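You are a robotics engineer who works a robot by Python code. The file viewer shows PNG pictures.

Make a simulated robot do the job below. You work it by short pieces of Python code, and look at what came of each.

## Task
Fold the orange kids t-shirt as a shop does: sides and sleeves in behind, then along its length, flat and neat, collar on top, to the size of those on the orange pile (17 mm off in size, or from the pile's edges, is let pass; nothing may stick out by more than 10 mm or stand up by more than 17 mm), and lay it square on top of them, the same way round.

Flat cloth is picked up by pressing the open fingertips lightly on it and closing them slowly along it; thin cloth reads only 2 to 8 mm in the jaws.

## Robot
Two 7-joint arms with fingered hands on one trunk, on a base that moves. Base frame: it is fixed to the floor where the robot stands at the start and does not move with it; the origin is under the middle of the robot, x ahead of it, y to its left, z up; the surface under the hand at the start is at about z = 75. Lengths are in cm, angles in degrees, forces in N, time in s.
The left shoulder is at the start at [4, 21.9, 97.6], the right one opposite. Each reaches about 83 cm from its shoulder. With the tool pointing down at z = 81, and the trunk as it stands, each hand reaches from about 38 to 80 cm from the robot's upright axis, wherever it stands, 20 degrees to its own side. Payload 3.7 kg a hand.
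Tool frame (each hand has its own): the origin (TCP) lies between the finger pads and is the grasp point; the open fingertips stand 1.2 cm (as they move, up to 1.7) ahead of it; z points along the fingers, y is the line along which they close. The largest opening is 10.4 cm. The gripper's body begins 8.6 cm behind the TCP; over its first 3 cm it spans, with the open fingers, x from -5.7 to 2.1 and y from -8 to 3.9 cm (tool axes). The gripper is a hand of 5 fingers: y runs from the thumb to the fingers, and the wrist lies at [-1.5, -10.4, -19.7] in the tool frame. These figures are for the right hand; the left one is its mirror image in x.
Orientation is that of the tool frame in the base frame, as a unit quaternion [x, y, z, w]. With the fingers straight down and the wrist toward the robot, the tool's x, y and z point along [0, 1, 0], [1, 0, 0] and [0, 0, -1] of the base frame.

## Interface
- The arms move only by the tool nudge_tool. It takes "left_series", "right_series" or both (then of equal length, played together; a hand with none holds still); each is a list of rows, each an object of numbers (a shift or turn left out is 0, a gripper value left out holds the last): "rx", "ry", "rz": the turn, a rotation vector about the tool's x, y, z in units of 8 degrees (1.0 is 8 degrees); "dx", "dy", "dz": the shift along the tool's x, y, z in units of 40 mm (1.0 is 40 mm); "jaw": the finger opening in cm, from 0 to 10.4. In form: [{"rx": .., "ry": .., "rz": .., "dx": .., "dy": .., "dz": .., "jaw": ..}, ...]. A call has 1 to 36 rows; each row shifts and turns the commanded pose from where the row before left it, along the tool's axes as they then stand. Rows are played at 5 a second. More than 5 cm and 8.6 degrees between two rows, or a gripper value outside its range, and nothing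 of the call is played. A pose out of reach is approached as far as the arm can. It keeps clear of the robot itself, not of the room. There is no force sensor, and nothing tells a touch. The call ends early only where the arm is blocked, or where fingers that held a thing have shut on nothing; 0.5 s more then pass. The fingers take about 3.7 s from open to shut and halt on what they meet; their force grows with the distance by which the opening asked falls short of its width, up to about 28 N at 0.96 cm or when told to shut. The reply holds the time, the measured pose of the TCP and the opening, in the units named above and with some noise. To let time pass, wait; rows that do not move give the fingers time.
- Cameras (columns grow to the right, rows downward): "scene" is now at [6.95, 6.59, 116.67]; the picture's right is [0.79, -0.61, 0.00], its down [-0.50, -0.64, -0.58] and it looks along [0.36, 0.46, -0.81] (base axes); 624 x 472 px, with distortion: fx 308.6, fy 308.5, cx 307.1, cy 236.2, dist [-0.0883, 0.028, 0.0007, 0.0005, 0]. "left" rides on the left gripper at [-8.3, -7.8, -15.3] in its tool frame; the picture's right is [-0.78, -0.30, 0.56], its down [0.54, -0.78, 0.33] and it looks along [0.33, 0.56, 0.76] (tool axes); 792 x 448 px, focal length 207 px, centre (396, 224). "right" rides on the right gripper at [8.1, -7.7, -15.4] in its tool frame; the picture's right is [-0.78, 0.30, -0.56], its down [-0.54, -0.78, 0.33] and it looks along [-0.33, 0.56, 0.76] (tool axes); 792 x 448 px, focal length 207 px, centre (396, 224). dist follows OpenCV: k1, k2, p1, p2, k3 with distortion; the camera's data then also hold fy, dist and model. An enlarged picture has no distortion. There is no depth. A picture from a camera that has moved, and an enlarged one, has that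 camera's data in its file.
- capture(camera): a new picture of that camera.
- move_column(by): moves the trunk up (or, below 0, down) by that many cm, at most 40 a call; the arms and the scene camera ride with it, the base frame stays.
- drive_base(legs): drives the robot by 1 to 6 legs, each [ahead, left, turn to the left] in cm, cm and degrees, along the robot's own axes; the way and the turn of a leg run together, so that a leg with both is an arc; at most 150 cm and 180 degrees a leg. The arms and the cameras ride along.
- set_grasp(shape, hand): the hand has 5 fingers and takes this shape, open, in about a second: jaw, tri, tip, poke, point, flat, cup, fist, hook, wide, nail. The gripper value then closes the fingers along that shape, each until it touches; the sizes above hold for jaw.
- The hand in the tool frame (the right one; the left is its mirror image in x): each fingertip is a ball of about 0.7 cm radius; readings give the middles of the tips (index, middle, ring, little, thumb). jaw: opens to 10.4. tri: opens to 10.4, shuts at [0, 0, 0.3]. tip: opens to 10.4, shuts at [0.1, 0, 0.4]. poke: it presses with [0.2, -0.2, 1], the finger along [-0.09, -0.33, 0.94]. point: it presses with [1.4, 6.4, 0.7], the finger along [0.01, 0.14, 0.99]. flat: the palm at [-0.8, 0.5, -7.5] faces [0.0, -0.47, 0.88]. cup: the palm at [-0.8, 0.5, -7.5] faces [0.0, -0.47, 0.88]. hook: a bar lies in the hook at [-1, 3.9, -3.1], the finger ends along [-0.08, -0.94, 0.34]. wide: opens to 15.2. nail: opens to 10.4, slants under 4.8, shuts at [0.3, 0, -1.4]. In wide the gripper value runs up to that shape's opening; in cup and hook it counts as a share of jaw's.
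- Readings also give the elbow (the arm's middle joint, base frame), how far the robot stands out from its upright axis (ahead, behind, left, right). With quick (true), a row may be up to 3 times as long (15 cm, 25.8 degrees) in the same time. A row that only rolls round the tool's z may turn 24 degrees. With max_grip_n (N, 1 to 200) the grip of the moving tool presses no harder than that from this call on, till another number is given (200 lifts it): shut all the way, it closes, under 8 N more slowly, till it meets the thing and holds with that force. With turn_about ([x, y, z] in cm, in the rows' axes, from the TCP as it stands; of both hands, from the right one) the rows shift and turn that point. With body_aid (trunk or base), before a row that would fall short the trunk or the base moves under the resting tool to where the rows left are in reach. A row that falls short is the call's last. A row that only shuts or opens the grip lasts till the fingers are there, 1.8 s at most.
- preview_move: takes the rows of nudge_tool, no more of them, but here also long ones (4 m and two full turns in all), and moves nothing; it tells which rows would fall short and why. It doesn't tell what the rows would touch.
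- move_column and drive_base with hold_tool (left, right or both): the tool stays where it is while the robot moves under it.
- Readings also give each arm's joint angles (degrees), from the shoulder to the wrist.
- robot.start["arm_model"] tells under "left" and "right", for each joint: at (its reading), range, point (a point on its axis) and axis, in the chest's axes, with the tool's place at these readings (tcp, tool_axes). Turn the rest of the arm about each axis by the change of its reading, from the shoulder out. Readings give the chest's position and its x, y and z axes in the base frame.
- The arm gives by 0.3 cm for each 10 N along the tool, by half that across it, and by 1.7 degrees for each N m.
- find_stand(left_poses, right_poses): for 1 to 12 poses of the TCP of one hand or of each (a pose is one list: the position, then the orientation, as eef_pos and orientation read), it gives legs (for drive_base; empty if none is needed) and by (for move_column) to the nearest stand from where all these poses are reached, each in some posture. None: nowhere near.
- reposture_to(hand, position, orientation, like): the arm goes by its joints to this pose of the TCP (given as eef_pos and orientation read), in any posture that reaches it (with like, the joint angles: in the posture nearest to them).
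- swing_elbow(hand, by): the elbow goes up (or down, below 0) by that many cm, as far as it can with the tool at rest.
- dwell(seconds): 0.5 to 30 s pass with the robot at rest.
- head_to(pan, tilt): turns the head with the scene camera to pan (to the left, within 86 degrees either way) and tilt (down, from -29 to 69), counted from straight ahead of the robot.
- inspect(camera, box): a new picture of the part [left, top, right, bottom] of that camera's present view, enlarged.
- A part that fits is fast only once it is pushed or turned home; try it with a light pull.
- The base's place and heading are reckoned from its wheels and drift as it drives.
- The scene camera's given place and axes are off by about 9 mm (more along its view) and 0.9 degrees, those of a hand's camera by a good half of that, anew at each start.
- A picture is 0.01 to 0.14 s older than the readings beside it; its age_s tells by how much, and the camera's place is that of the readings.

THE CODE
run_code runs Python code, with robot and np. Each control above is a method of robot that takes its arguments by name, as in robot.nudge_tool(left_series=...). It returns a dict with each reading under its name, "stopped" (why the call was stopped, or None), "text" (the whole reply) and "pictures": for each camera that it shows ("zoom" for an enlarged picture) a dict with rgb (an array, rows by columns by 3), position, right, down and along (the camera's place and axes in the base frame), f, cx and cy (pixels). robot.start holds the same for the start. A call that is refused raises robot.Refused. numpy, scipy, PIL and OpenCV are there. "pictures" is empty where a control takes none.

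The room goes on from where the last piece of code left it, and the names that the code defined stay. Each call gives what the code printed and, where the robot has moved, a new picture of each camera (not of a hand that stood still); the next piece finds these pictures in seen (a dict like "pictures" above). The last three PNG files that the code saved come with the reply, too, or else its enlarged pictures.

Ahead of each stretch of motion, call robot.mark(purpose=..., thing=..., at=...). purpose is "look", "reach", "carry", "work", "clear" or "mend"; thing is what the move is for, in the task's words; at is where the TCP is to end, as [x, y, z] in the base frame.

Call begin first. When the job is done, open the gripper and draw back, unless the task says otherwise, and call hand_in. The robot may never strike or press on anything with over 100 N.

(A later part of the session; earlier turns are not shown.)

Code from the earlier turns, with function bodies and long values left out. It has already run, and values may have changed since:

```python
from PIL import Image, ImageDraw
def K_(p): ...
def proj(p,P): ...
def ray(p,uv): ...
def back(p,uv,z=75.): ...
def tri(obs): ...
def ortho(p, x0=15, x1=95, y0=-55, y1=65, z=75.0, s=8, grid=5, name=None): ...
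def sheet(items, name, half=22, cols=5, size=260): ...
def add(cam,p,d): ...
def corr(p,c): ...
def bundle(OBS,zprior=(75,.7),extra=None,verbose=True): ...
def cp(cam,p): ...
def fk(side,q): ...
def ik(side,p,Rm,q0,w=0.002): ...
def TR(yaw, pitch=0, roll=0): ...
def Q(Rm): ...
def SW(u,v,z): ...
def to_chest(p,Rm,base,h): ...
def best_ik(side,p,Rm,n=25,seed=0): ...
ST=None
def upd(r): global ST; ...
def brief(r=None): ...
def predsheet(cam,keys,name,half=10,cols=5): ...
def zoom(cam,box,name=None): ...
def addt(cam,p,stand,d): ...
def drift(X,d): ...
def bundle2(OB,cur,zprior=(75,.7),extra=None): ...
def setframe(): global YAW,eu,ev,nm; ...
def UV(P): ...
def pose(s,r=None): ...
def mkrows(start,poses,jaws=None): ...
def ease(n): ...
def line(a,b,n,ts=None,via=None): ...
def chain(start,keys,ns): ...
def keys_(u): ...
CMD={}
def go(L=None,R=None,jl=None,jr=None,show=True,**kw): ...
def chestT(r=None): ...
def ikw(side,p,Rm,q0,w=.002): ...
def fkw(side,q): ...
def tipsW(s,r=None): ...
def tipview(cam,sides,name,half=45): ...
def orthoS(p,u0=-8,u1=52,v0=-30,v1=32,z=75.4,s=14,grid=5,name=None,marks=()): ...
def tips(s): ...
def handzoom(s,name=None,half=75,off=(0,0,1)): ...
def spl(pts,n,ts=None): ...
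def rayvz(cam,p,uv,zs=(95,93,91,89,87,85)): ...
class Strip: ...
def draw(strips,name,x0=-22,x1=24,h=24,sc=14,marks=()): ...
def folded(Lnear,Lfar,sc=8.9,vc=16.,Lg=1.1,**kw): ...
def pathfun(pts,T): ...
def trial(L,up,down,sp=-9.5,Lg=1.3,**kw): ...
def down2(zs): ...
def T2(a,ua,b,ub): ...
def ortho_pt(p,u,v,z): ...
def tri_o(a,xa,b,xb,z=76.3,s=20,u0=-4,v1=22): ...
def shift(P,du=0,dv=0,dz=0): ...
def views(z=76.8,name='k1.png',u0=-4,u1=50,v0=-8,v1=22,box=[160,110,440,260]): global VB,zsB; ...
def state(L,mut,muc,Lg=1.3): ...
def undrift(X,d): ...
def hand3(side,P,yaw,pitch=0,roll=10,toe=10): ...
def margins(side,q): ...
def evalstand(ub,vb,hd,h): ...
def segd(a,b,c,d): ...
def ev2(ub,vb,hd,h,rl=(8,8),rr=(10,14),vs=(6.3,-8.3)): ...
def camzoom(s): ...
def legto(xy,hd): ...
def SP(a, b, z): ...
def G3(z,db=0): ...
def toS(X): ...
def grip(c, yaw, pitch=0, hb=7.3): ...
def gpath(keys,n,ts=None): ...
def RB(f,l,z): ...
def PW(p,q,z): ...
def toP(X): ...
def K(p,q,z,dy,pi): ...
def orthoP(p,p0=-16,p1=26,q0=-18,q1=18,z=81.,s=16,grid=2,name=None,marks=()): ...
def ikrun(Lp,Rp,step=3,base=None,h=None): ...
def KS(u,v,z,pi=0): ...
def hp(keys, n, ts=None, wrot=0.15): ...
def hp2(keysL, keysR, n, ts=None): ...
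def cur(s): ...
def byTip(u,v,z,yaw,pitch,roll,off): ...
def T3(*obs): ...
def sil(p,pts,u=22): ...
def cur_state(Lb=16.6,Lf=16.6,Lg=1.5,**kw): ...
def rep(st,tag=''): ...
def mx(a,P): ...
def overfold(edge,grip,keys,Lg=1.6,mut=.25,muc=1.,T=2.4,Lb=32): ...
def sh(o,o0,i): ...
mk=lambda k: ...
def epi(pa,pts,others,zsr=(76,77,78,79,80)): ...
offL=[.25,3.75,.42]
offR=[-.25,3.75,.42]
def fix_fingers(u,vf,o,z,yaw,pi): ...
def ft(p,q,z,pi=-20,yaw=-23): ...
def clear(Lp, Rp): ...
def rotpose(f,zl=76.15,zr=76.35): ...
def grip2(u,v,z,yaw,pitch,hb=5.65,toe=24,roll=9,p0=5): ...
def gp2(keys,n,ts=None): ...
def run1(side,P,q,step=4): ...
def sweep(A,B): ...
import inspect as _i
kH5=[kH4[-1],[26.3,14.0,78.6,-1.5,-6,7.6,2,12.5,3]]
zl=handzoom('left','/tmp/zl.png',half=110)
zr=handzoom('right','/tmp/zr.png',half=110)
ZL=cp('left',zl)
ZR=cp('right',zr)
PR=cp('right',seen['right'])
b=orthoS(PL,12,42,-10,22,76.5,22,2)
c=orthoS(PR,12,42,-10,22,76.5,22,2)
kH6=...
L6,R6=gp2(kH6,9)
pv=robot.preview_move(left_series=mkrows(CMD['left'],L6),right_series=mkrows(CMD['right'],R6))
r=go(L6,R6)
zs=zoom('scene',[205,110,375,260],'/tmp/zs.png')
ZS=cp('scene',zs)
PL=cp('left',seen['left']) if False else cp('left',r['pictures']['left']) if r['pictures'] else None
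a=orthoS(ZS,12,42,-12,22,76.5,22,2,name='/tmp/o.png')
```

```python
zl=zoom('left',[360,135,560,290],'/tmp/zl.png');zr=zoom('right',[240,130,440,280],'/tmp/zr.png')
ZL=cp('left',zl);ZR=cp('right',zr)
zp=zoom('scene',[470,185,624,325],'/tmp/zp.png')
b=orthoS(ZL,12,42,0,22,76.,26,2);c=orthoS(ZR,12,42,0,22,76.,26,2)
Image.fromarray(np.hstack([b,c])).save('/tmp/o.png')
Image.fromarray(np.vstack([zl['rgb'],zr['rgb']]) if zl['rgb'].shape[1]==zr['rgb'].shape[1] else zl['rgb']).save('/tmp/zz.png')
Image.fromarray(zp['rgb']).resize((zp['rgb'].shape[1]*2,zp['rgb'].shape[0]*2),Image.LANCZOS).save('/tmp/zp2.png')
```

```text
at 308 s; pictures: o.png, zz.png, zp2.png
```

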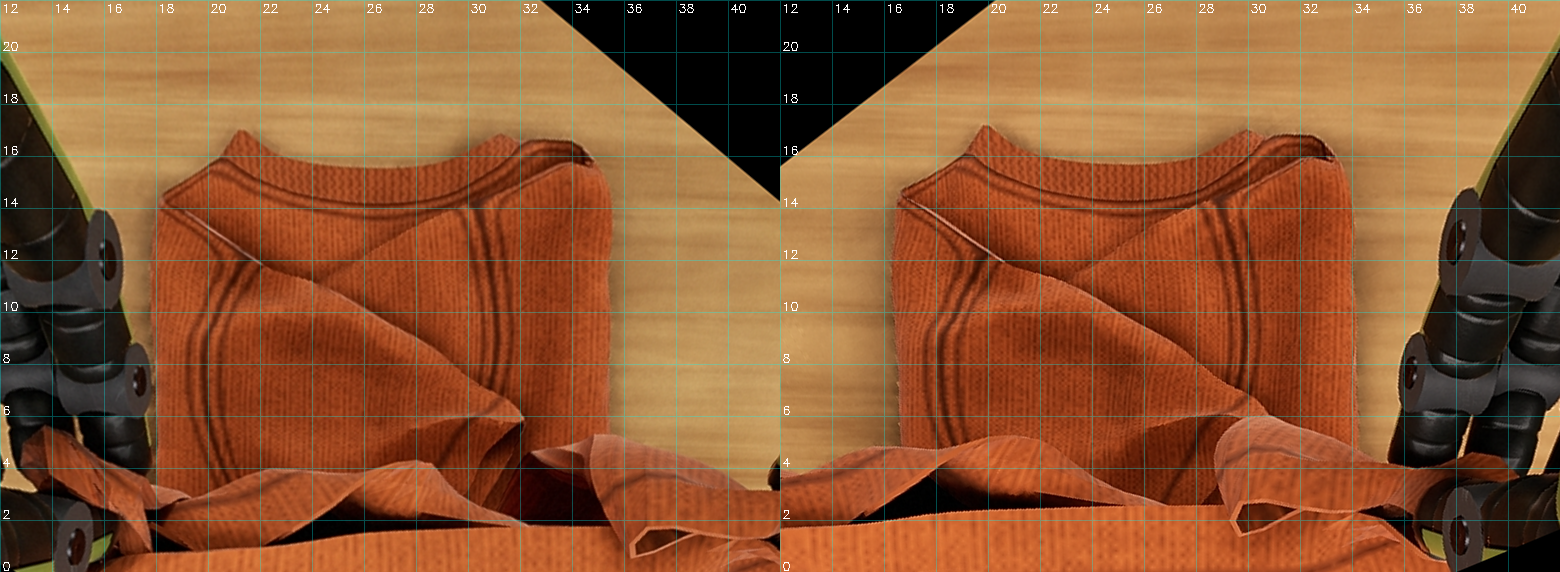

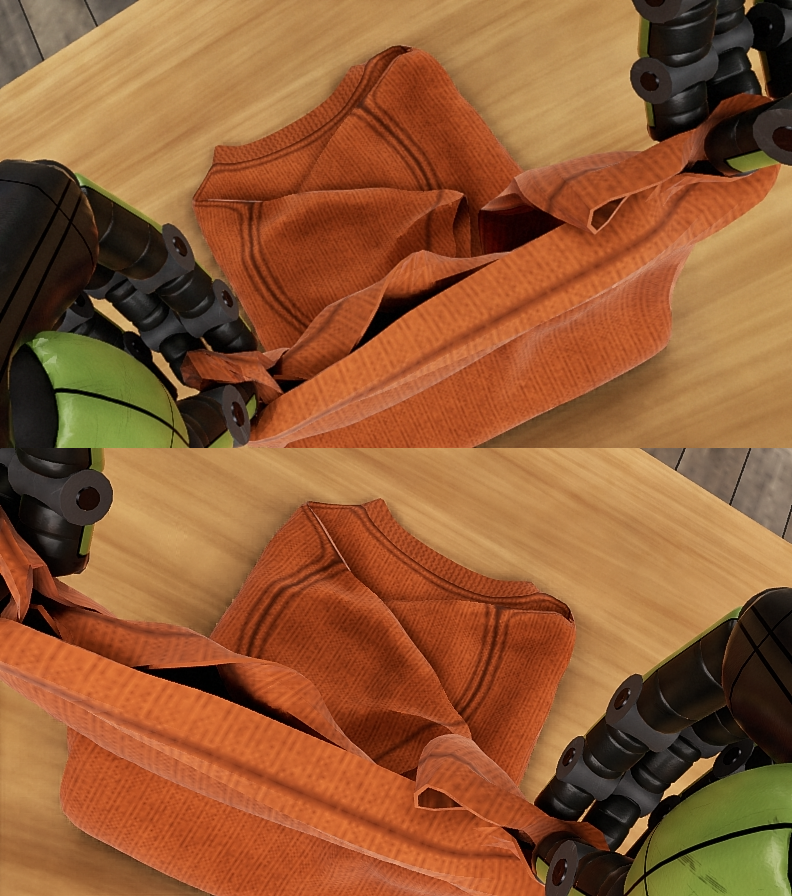

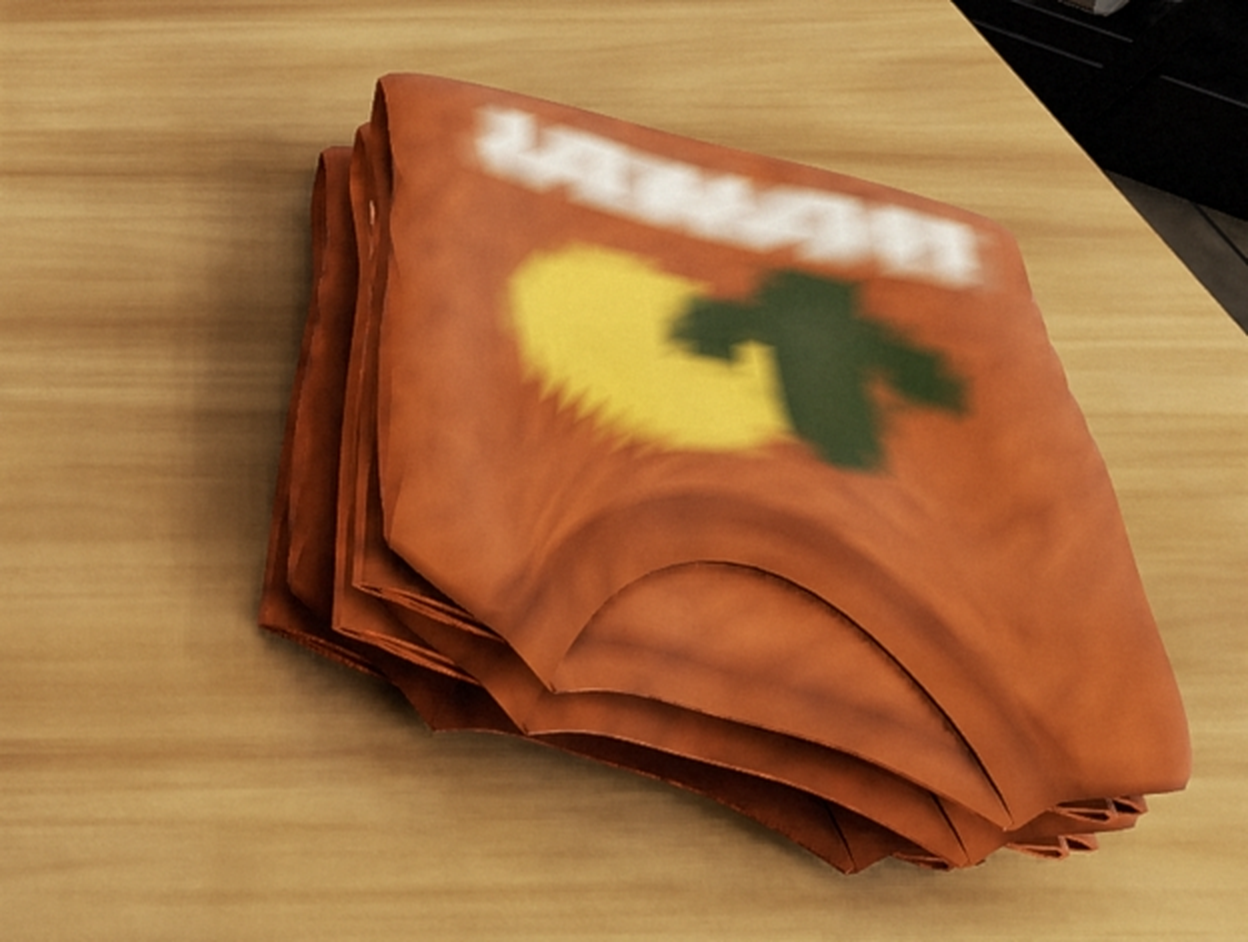

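```python
kH7=[kH6[-1],[26.3,4.7,89.3,-1.5,-17,7.8,2,12.5,3],[26.3,9.0,84.2,-1.5,-16,7.8,2,12.5,3],[26.3,11.3,78.4,-1.5,-12,7.7,2,12.5,3]]
L7,R7=gp2(kH7,9)
print(mx(CMD['left'],L7),mx(CMD['right'],R7),clear(L7,R7))
pv=robot.preview_move(left_series=mkrows(CMD['left'],L7),right_series=mkrows(CMD['right'],R7));print(pv['text'][:30])
robot.mark(purpose='work',thing='orange kids t-shirt (fold along its length)',at=[float(x) for x in R7[-1][0]])
r=go(L7,R7)
zs=zoom('scene',[215,125,365,250],'/tmp/zs.png');ZS=cp('scene',zs)
PL=cp('left',robot.capture(camera='left')['pictures']['left']);PR=cp('right',robot.capture(camera='right')['pictures']['right'])
a=orthoS(ZS,12,42,-10,22,77,22,2);b=orthoS(PL,12,42,-10,22,77,22,2);c=orthoS(PR,12,42,-10,22,77,22,2)
Image.fromarray(np.hstack([a,b,c])).save('/tmp/o.png')
```

```text
(np.float64(2.87), np.float64(1.42)) (np.float64(2.87), np.float64(1.42)) [ 6.5 12.3 12.6 10.5]
every row is in reach
left fin
t 310.5 stopped None base [-4.21, 17.24, 11.2] chest [-3.94, 17.3, 104.52]
left [58.56, 39.79, 78.46] y [ 0.97  0.18 -0.15] z [-0.11 -0.25 -0.96] open 1.16 q [80.4, 21.8, -82.3, 59.3, 71.2, -59.7, 43.7] elbow [22.71, 54.99, 99.78]
   tips [[-0.59, 0.95, 0.3], [1.05, 1.1, 0.23], [2.67, 0.82, 0.06], [4.27, 0.88, -1.23], [0.0, -0.45, -0.04]]
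right [61.58, 24.84, 78.43] y [ 0.96  0.22 -0.16] z [-0.2   0.18 -0.96] open 0.76 q [96.5, 12.7, -117.9, 55.6, 99.1, -43.5, 47.9] elbow [35.6, -2.61, 107.2]
   tips [[0.53, 0.98, 0.48], [-1.04, 1.04, 0.35], [-2.69, 0.49, -0.02], [-4.24, 0.84, -1.22], [0.05, -0.48, 0.03]]
left uvz [18.69 11.58 78.46] err [ 0.09 -0.06  0.06] [-0.1  -0.22  0.2 ] open 1.16
right uvz [33.93 11.16 78.43] err [0.05 0.08 0.03] [-0.2  -0.12  0.14] open 0.76
at 311 s; pictures: scene, right, left, zs.png, o.png
```

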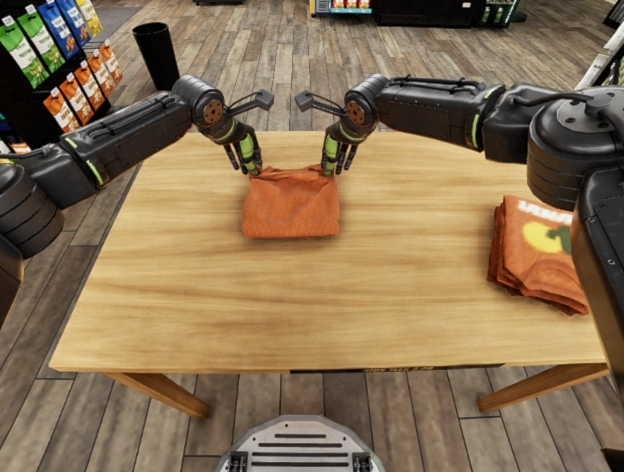

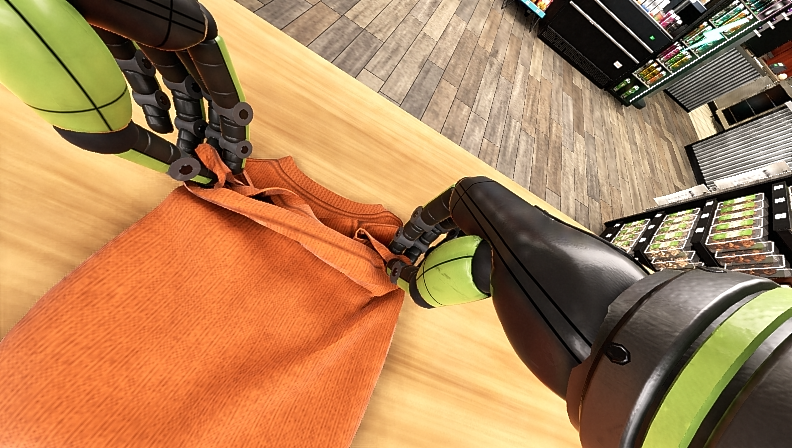

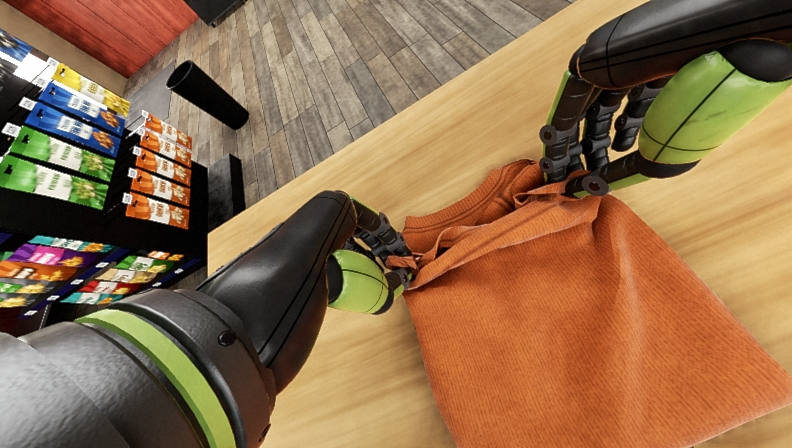

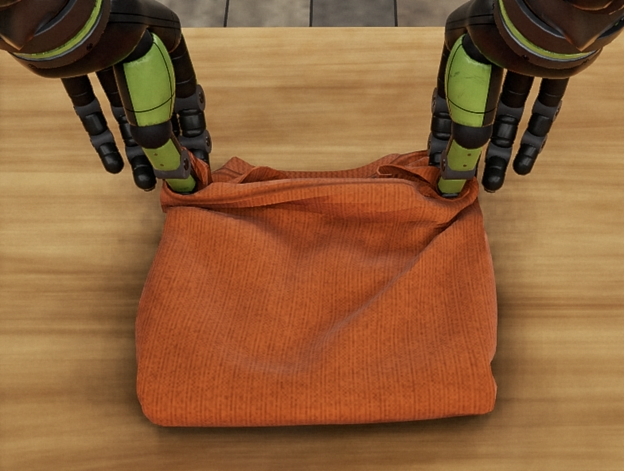

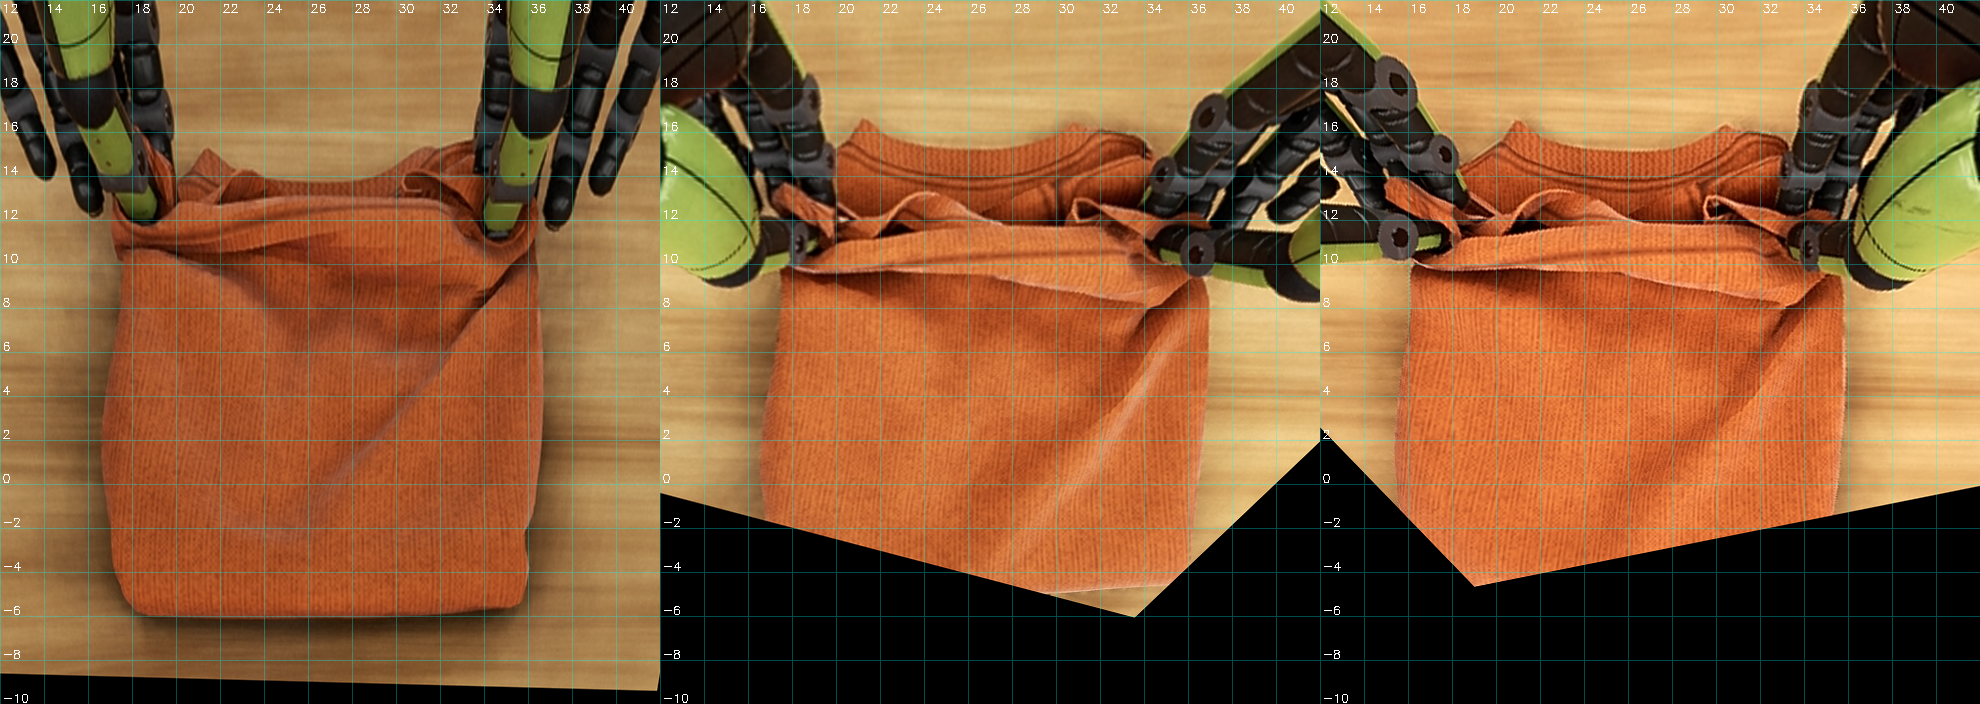

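```python
kH8=[kH7[-1],[26.35,11.1,80.8,-1.5,-14,6.9,13,10.8,3],[26.4,11.3,80.6,-1.5,-14,6.1,22,9.3,3],[26.4,11.6,78.5,-1.5,-12,5.9,24,9,3]]
L8,R8=gp2(kH8,8)
print(mx(CMD['left'],L8),mx(CMD['right'],R8),clear(L8,R8))
pv=robot.preview_move(left_series=mkrows(CMD['left'],L8),right_series=mkrows(CMD['right'],R8));print(pv['text'][:30])
ikrun(L8,R8,4)
```

```text
(np.float64(0.91), np.float64(6.74)) (np.float64(0.91), np.float64(6.74)) [ 6.6 12.5 12.7  3.1]
every row is in reach
left fin
[ 82.  19. -78.  51.  81. -63.  22.] [  94.   12. -109.   47.  108.  -50.   23.] 0.02 arms 13.5 cams 7.6
[ 79.  16. -76.  45.  85. -60.   7.] [  89.   10. -105.   41.  111.  -49.    8.] 0.0 arms 11.8 cams 8.2
at 311 s; pictures: scene
```

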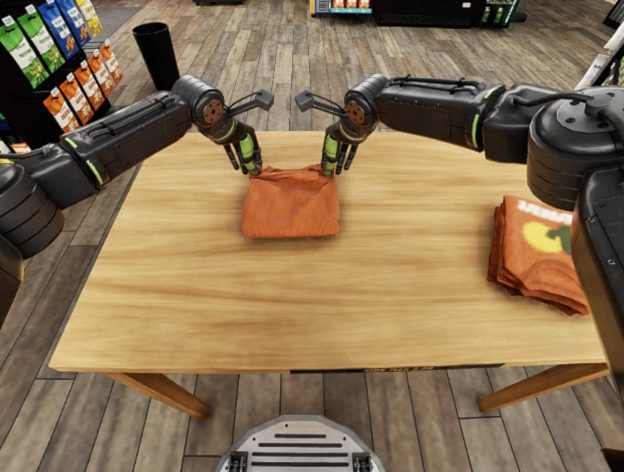

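```python
kH8=[kH7[-1],[26.35,11.1,80.6,-1.5,-14,6.9,12,10.8,3],[26.4,11.3,80.4,-1.5,-14,6.1,20,9.5,3],[26.4,11.6,78.5,-1.5,-12,5.9,21,9.3,3]]
L8,R8=gp2(kH8,8)
print(mx(CMD['left'],L8),mx(CMD['right'],R8),clear(L8,R8))
robot.mark(purpose='work',thing='orange kids t-shirt (draw the side flaps in at the hem)',at=[float(x) for x in R8[-1][0]])
r=go(L8,R8)
def three(z=77,box=(215,125,365,250),u0=12,u1=42,v0=-10,v1=22,name='/tmp/o.png',s=22):
    global ZS,PL,PR
    zs=zoom('scene',list(box),'/tmp/zs.png');ZS=cp('scene',zs)
    PL=cp('left',robot.capture(camera='left')['pictures']['left']);PR=cp('right',robot.capture(camera='right')['pictures']['right'])
    Image.fromarray(np.hstack([orthoS(p,u0,u1,v0,v1,z,s,2) for p in (ZS,PL,PR)])).save(name)
three()
```

```text
(np.float64(0.83), np.float64(6.07)) (np.float64(0.83), np.float64(6.07)) [ 6.6 12.4 12.7  3.5]
t 312.7 stopped None base [-4.21, 17.24, 11.2] chest [-3.93, 17.29, 104.52]
left [59.23, 38.02, 78.57] y [ 0.98 -0.16 -0.15] z [-0.18 -0.21 -0.96] open 1.11 q [79.0, 16.4, -76.0, 47.0, 82.1, -60.2, 12.4] elbow [24.01, 52.39, 99.21]
   tips [[-0.59, 0.95, 0.3], [1.07, 1.05, 0.39], [2.67, 0.82, 0.06], [4.27, 0.88, -1.23], [-0.13, -0.58, 0.05]]
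right [61.52, 26.56, 78.57] y [ 0.84  0.53 -0.15] z [-0.24  0.12 -0.96] open 0.76 q [89.7, 10.1, -105.0, 43.1, 107.8, -49.0, 13.1] elbow [35.6, -1.01, 103.9]
   tips [[0.53, 0.98, 0.48], [-1.04, 1.04, 0.35], [-2.69, 0.49, -0.02], [-4.24, 0.84, -1.22], [0.14, -0.44, 0.06]]
left uvz [20.56 11.83 78.57] err [ 0.09 -0.04  0.07] [0.06 0.06 0.13] open 1.11
right uvz [32.24 11.49 78.57] err [0.03 0.06 0.07] [-0.22  0.06  0.15] open 0.76
at 313 s; pictures: scene, right, left, zs.png, o.png
```

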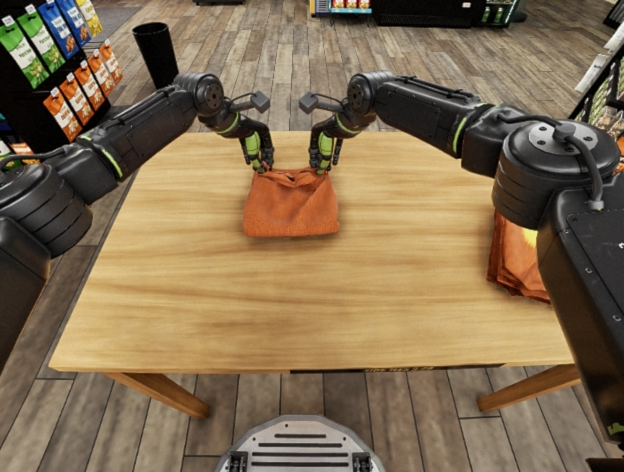

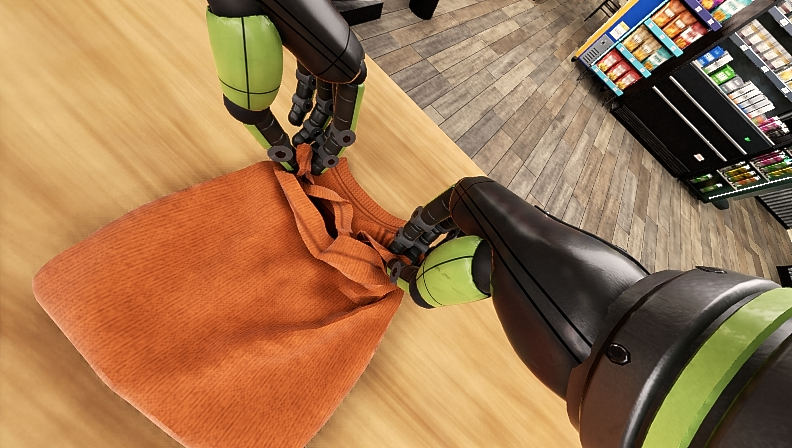

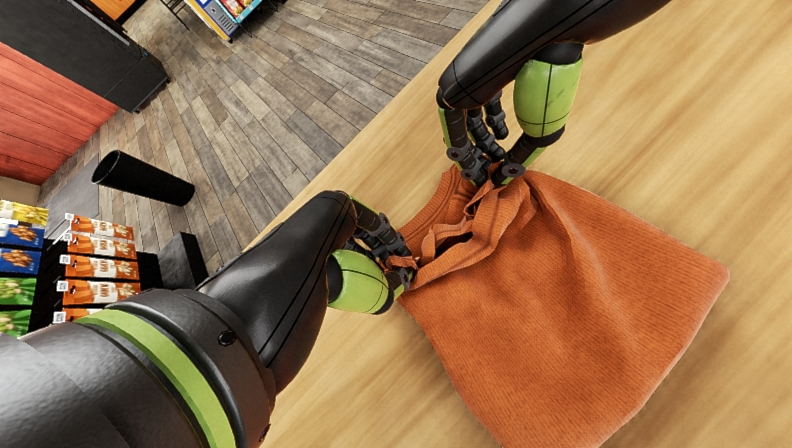

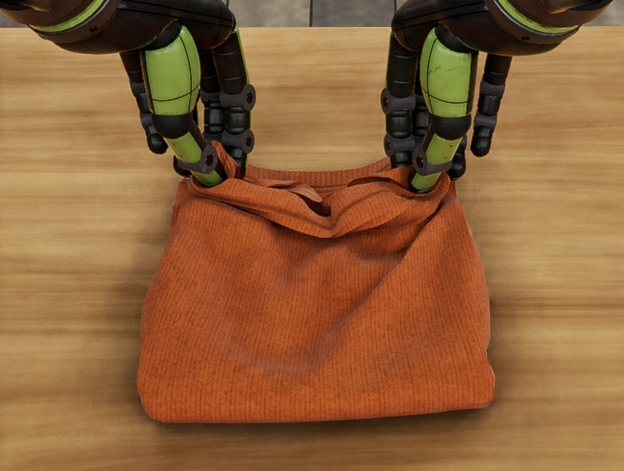

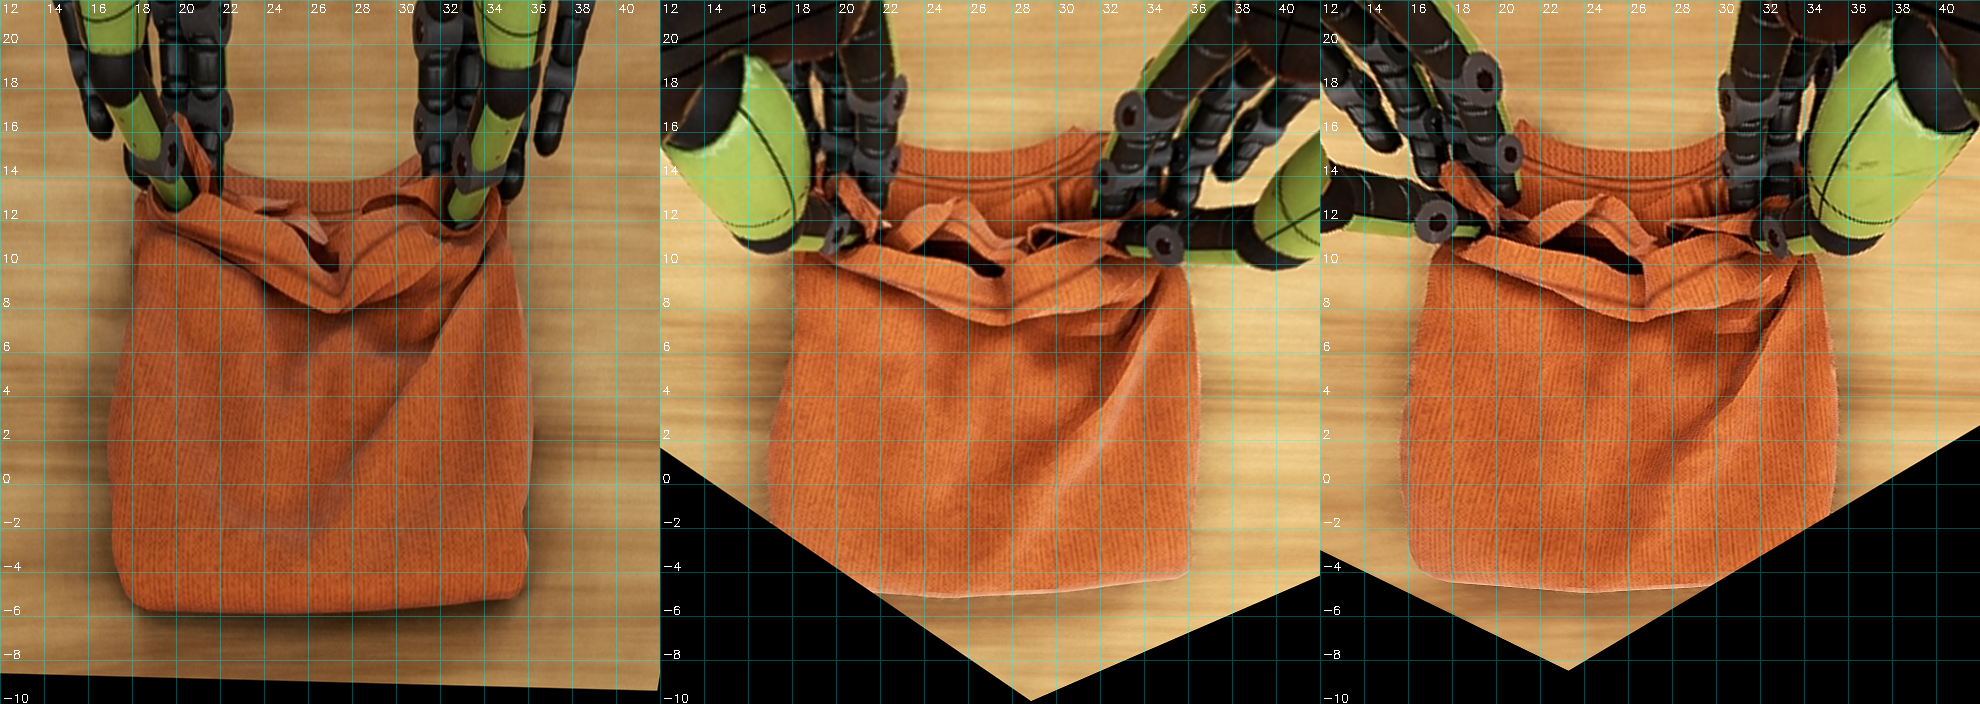

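```python
def thumbFix(s,P,w0,w1):
    # pose that keeps the thumb tip where it is when the opening goes from w0 to w1
    t0=np.array(ST[s+'_fingertips'])[4];t1=np.array([0,-(w1/2+.75),0.35]) if w1>1.2 else t0
    return (P[0]+P[1]@(t0-t1),P[1])
Lr=[];Rr=[];J=[]
for w in (1.8,2.6,3.0):
    Lr.append(thumbFix('left',CMD['left'],1,w));Rr.append(thumbFix('right',CMD['right'],1,w));J.append(w)
def sh(P,du,dv,dz): return (P[0]+SW(du,dv,dz)-SW(0,0,0),P[1])
a,b=Lr[-1],Rr[-1]
for d in [(.5,.2,.3),(1.1,.5,1.1),(1.5,.9,2.4),(1.8,1.0,4.2),(2.0,.8,6.0)]:
    Lr.append(sh(a,-d[0],d[1],d[2]));Rr.append(sh(b,d[0],d[1],d[2]));J.append(3.0)
print([UV(p[0]).round(1) for p in Lr]);print(clear(Lr,Rr))
pv=robot.preview_move(left_series=mkrows(CMD['left'],Lr),right_series=mkrows(CMD['right'],Rr));print(pv['text'][:200])
```

```text
[array([21. , 12.8, 78.7]), array([21.1, 13.1, 78.6]), array([21.2, 13.3, 78.6]), array([20.7, 13.5, 78.9]), array([20.1, 13.8, 79.7]), array([19.7, 14.2, 81. ]), array([19.4, 14.3, 82.8]), array([19.2, 14.1, 84.6])]
[ 6.  11.9 11.8  2.2]
every row is in reach
left fingertips at the last pose, as now bent (base frame): [[62.1, 39.0, 84.3], [62.4, 40.6, 83.9], [62.3, 42.3, 83.9], [62.8, 44.0, 84.7], [60.7, 39.8, 84.7]]
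right fingertips
at 315 s; pictures: scene
```

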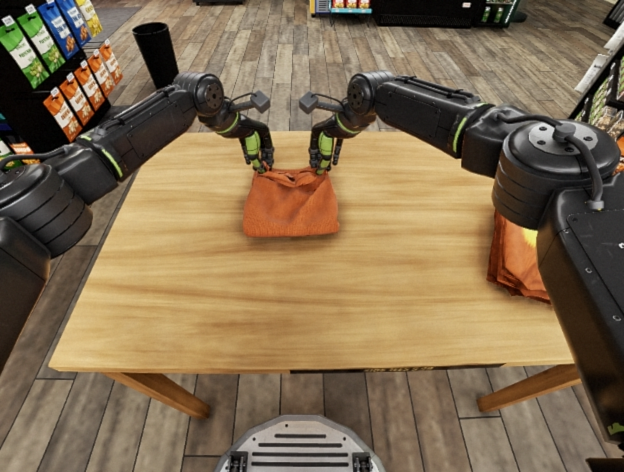

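```python
Lr=[];Rr=[];J=[]
for i,w in enumerate((1.4,1.9,2.4,2.9)):
    o=.12*(i+1)
    Lr.append(sh(thumbFix('left',CMD['left'],1,w),-o,-.15,0));Rr.append(sh(thumbFix('right',CMD['right'],1,w),o,-.15,0));J.append(w)
a,b=Lr[-1],Rr[-1]
for d in [(.35,.2,.2),(.8,.5,.9),(1.15,.9,2.2),(1.4,1.0,4.0),(1.6,.9,5.6),(1.7,.8,6.4)]:
    Lr.append(sh(a,-d[0],d[1],d[2]));Rr.append(sh(b,d[0],d[1],d[2]));J.append(3.0)
print(clear(Lr,Rr))
robot.mark(purpose='clear',thing='orange kids t-shirt (hem)',at=[float(x) for x in Rr[-1][0]])
r=go(Lr,Rr,J,J)
three()
```

```text
[ 6.8 12.5 12.4  3. ]
t 317.9 stopped None base [-4.21, 17.24, 11.2] chest [-3.92, 17.29, 104.52]
left [60.93, 39.83, 85.09] y [ 0.98 -0.16 -0.15] z [-0.18 -0.21 -0.96] open 2.94 q [85.5, 12.9, -71.9, 36.9, 84.2, -67.0, 5.9] elbow [25.1, 50.7, 102.68]
   tips [[-0.6, 2.14, 0.38], [1.12, 2.22, 0.4], [2.66, 2.21, -0.03], [4.35, 2.38, -1.16], [-0.04, -2.26, 0.28]]
right [64.08, 25.55, 85.05] y [ 0.84  0.53 -0.15] z [-0.24  0.12 -0.96] open 3.0 q [93.0, 6.0, -98.5, 29.8, 109.6, -59.1, 4.5] elbow [35.3, 1.28, 105.9]
   tips [[0.59, 2.27, 0.38], [-1.12, 2.25, 0.44], [-2.7, 2.36, 0.02], [-4.29, 2.41, -1.18], [-0.01, -2.33, 0.28]]
left uvz [19.18 13.9  85.09] err [ 0.03 -0.18  0.1 ] [0.06 0.06 0.13] open 2.94
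right uvz [33.8  13.76 85.05] err [-0.01  0.02  0.09] [-0.27 -0.05  0.21] open 3.0
at 318 s; pictures: scene, right, left, zs.png, o.png
```

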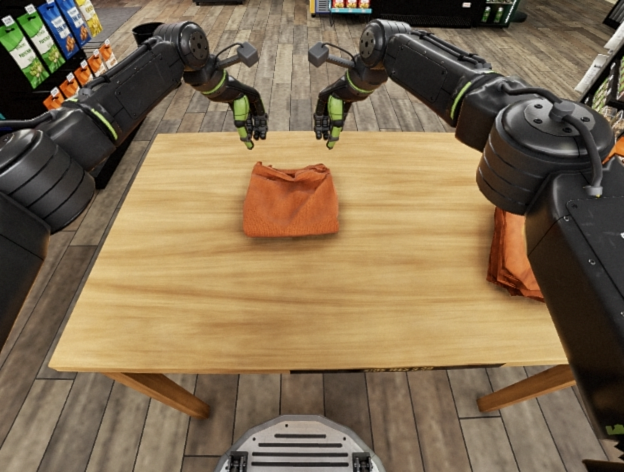

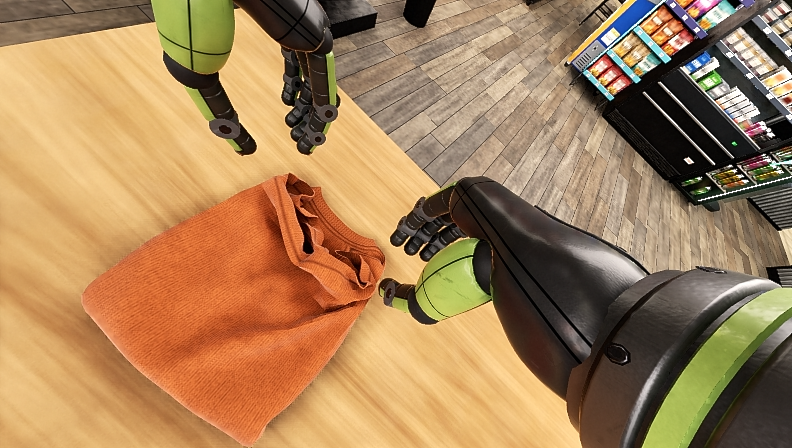

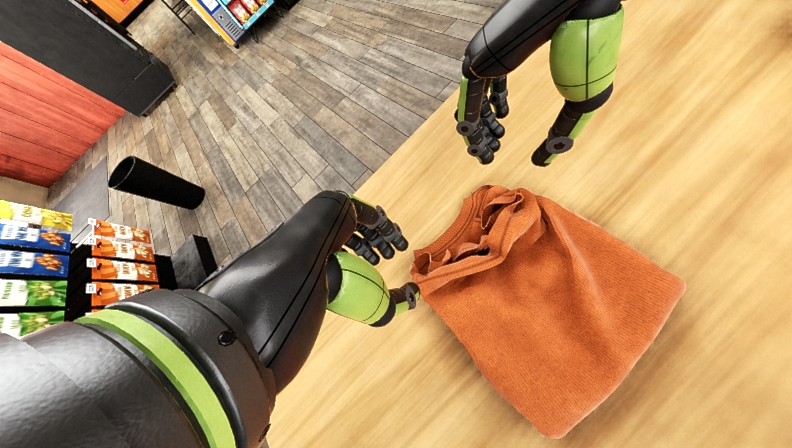

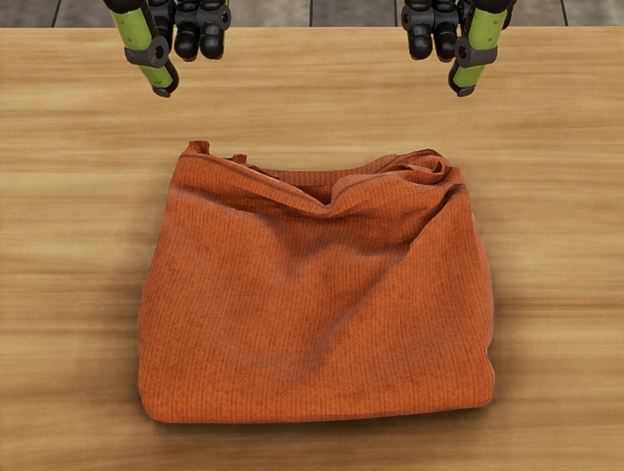

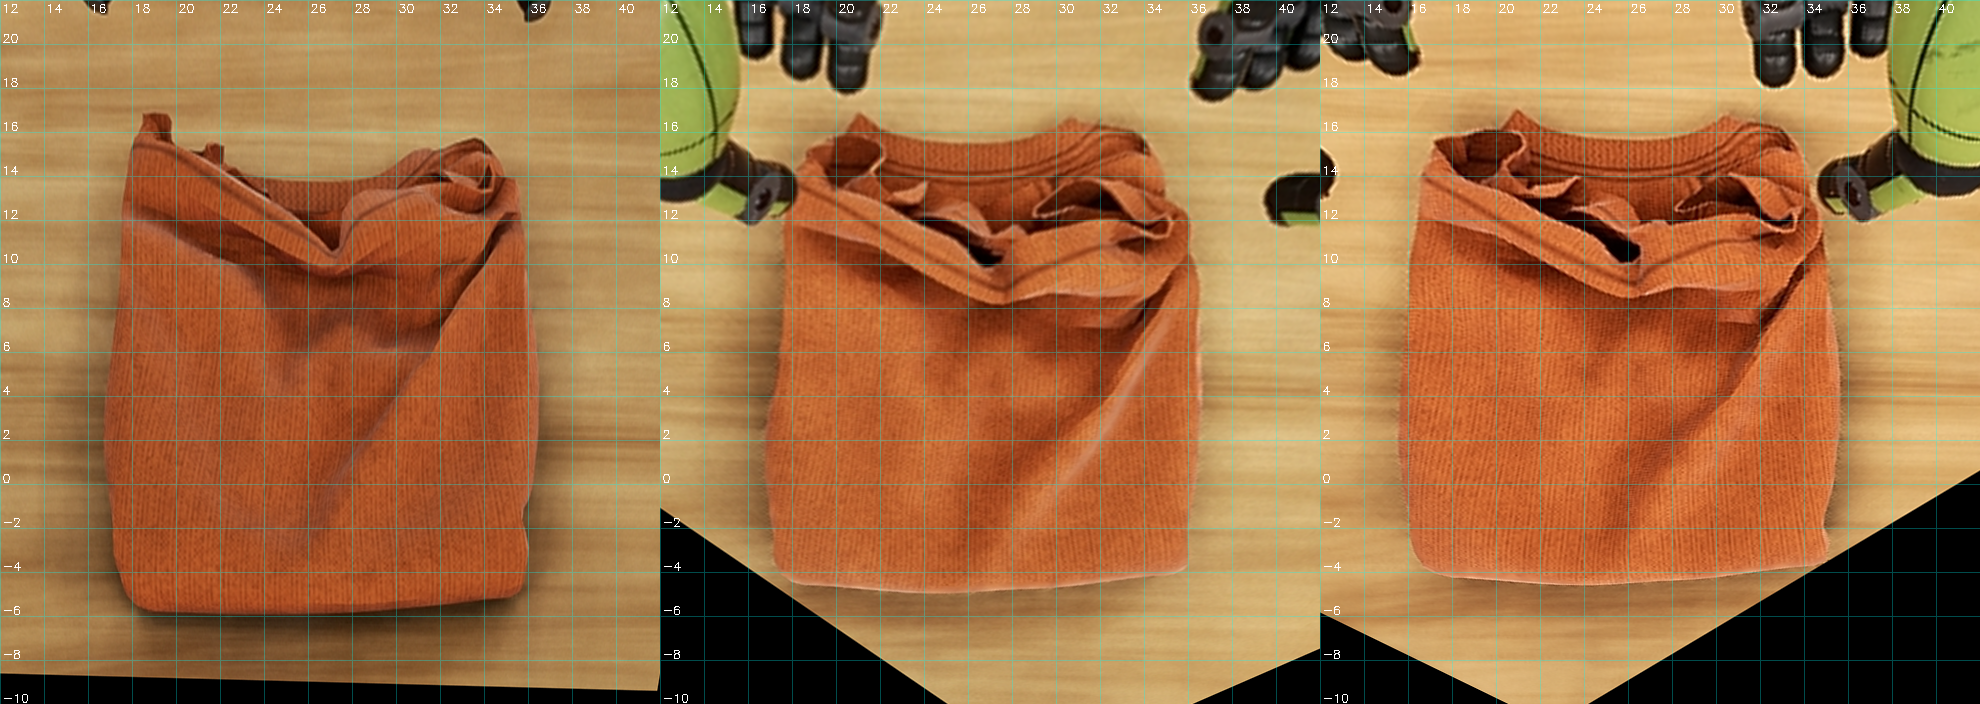

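```python
zl=zoom('left',[400,170,570,305],'/tmp/zl.png');zr=zoom('right',[250,160,420,320],'/tmp/zr.png');zs=zoom('scene',[240,150,345,205],'/tmp/zs2.png')
ZL=cp('left',zl);ZR=cp('right',zr);ZS2=cp('scene',zs)
for p in (ZL,ZR,ZS2): print(UV(np.array(p['position'])).round(1))
```

```text
[ 21.6   8.1 103.5]
[ 31.2   7.4 101.8]
[ 28.3 -41.9 123.3]
at 318 s; pictures: zl.png, zr.png, zs2.png
```

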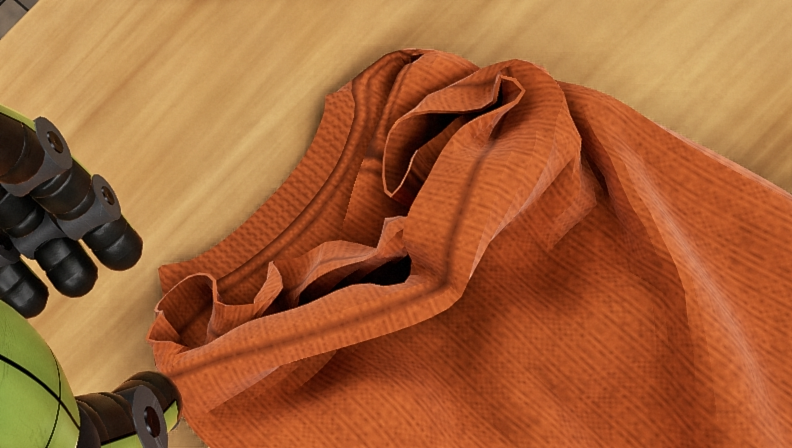

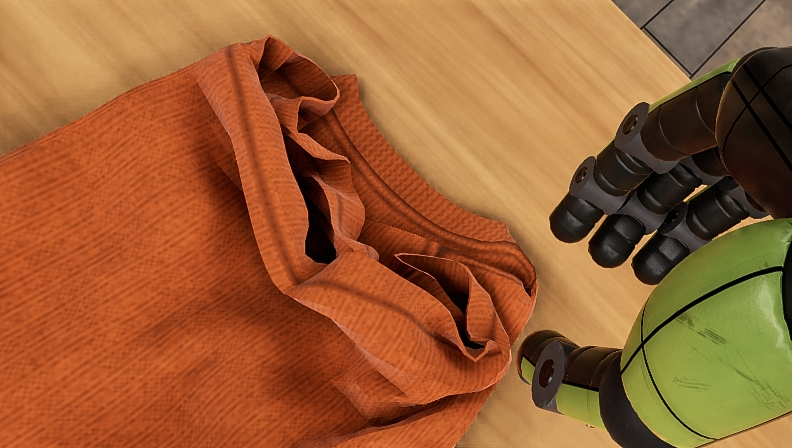

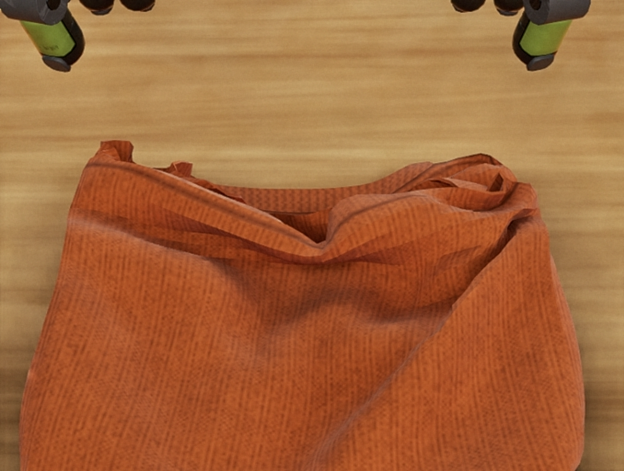

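```python
print('V edge',T3((ZL,(409,278)),(ZR,(327,263)),(ZS2,(322,245))),T3((ZL,(409,278)),(ZS2,(322,245))))
print('V seam',T3((ZL,(452,290)),(ZR,(295,284)),(ZS2,(320,260))))
print('L flap top',T3((ZL,(212,277)),(ZR,(338,98)),(ZS2,(133,143))))
print('L corner',T3((ZL,(157,310)),(ZR,(270,37)),(ZS2,(101,142))))
print('L ruffle',T3((ZL,(272,262)),(ZR,(347,158)),(ZS2,(191,163))))
print('R corner',T3((ZL,(523,90)),(ZR,(478,360)),(ZS2,(501,178))))
print('R flap tip',T3((ZL,(391,195)),(ZR,(396,255))))
print('neckL',T3((ZL,(160,266)),(ZR,(356,75))),'neckR',T3((ZL,(325,98)),(ZR,(506,222)),(ZS2,(425,162))))
```

```text
V edge (array([26.95,  9.96, 77.51]), np.float64(11.0)) (array([27.09,  9.74, 77.53]), np.float64(5.9))
V seam (array([27.04,  8.6 , 78.19]), np.float64(14.8))
L flap top (array([21.38, 14.88, 78.33]), np.float64(34.4))
L corner (array([19.18, 14.76, 79.09]), np.float64(20.6))
L ruffle (array([23.52, 13.48, 78.42]), np.float64(30.4))
R corner (array([33.73, 11.05, 79.58]), np.float64(8.1))
R flap tip (array([28.46, 11.93, 78.98]), np.float64(2.2))
neckL (array([21.15, 16.78, 77.33]), np.float64(2.5)) neckR (array([31.04, 17.15, 75.55]), np.float64(11.1))
at 318 s; pictures: none, as the robot has not moved
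```

```python
print(offL,offR,cur('left'),cur('right'))
def tipsAt(s,P,w):
    sg=1 if s=='right' else -1
    y=w/2+.75
    T=np.array([[.6*sg,y,.35],[-1.1*sg,y,.42],[-2.72*sg,y+.08,0],[-4.3*sg,y,-1.3],[0,-y,.27]])
    return np.array([UV(P[0]+P[1]@t) for t in T])
off5=[-1.1,3.25,.42]
kR=[cur('right'),byTip(30.4,9.3,81.5,9,-18,7,off5),byTip(29.7,8.6,77.9,8,-20,7,off5),byTip(30.0,10.2,77.45,8,-19,7,off5),byTip(30.6,12.6,77.35,8,-17,7,off5),byTip(31.0,13.6,79.0,9,-15,7,off5),byTip(32.0,14.4,82.5,12,-10,8,off5)]
for k in kR: print(np.round(k,1),tipsAt('right',mk([k])[0],5)[:,2].round(1),tipsAt('right',mk([k])[0],5)[:3,:2].round(1).tolist())
cl=cur('left');kL=[cl,[14.0,12.8,85,cl[3],-8,-11],[13.2,12.5,85,cl[3],-6,-12]]
L1,R1=hp2([kL[0],kL[1],kL[2]],kR[:3],8)
R2=mk([byTip(29.8,9.2,77.6,8,-19.6,7,off5),byTip(30.0,10.1,77.45,8,-19,7,off5),byTip(30.2,11.0,77.4,8,-18.3,7,off5),byTip(30.4,11.9,77.35,8,-17.6,7,off5),byTip(30.65,12.7,77.5,8,-17,7,off5),byTip(30.9,13.3,78.5,8.5,-16,7,off5),byTip(31.4,13.9,80.5,10,-13,7.5,off5),byTip(32.0,14.3,82.5,12,-10,8,off5)])
La=L1+[L1[-1]]*len(R2);Ra=R1+R2
print(mx(CMD['left'],La),mx(CMD['right'],Ra),clear(La,Ra))
pv=robot.preview_move(left_series=mkrows(CMD['left'],La),right_series=mkrows(CMD['right'],Ra));print(pv['text'][:200])
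```

```text
[0.25, 3.75, 0.42] [-0.25, 3.75, 0.42] [np.float64(18.997585486624303), np.float64(13.910297842157982), np.float64(84.98554456682746), np.float64(-19.226996869469268), np.float64(-8.509318381521062), np.float64(-13.391401261057586)] [np.float64(33.82552110864463), np.float64(13.760556192308611), np.float64(84.95808698218886), np.float64(18.226996869469268), np.float64(-8.509318381521059), np.float64(13.391401261057586)]
[33.8 13.8 85.  18.2 -8.5 13.4] [84.3 83.8 83.8 84.7 85.2] [[32.1, 16.6], [33.7, 17.0], [35.3, 17.7]]
[ 29.9   6.2  83.    9.  -18.    7. ] [81.8 81.5 81.7 82.7 83.8] [[28.7, 9.1], [30.4, 9.3], [32.0, 9.7]]
[ 29.2   5.6  79.5   8.  -20.    7. ] [78.2 77.9 78.1 79.1 80.4] [[28.0, 8.4], [29.7, 8.6], [31.3, 9.0]]
[ 29.5   7.2  79.    8.  -19.    7. ] [77.7 77.4 77.6 78.7 79.8] [[28.3, 10.0], [30.0, 10.2], [31.6, 10.6]]
[ 30.    9.5  78.8   8.  -17.    7. ] [77.6 77.4 77.5 78.6 79.5] [[28.9, 12.4], [30.6, 12.6], [32.2, 13.0]]
[ 30.5  10.5  80.4   9.  -15.    7. ] [79.3 79.  79.2 80.3 80.9] [[29.3, 13.4], [31.0, 13.6], [32.6, 14.0]]
[ 31.7  11.1  83.6  12.  -10.    8. ] [82.8 82.5 82.7 83.7 83.9] [[30.4, 14.1], [32.0, 14.4], [33.6, 14.9]]
(np.float64(1.19), np.float64(1.05)) (np.float64(2.09), np.float64(3.41)) [ 8.2 13.3 13.   6.9]
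every row is in reach
left fingertips at the last pose, as now bent (base frame): [[60.3, 44.3, 84.6], [60.6, 45.9, 84.2], [60.8, 47.6, 84.3], [61.4, 49.3, 85.1], [56.0, 45.6, 85.0]]
right fingertips
at 318 s; pictures: scene
```

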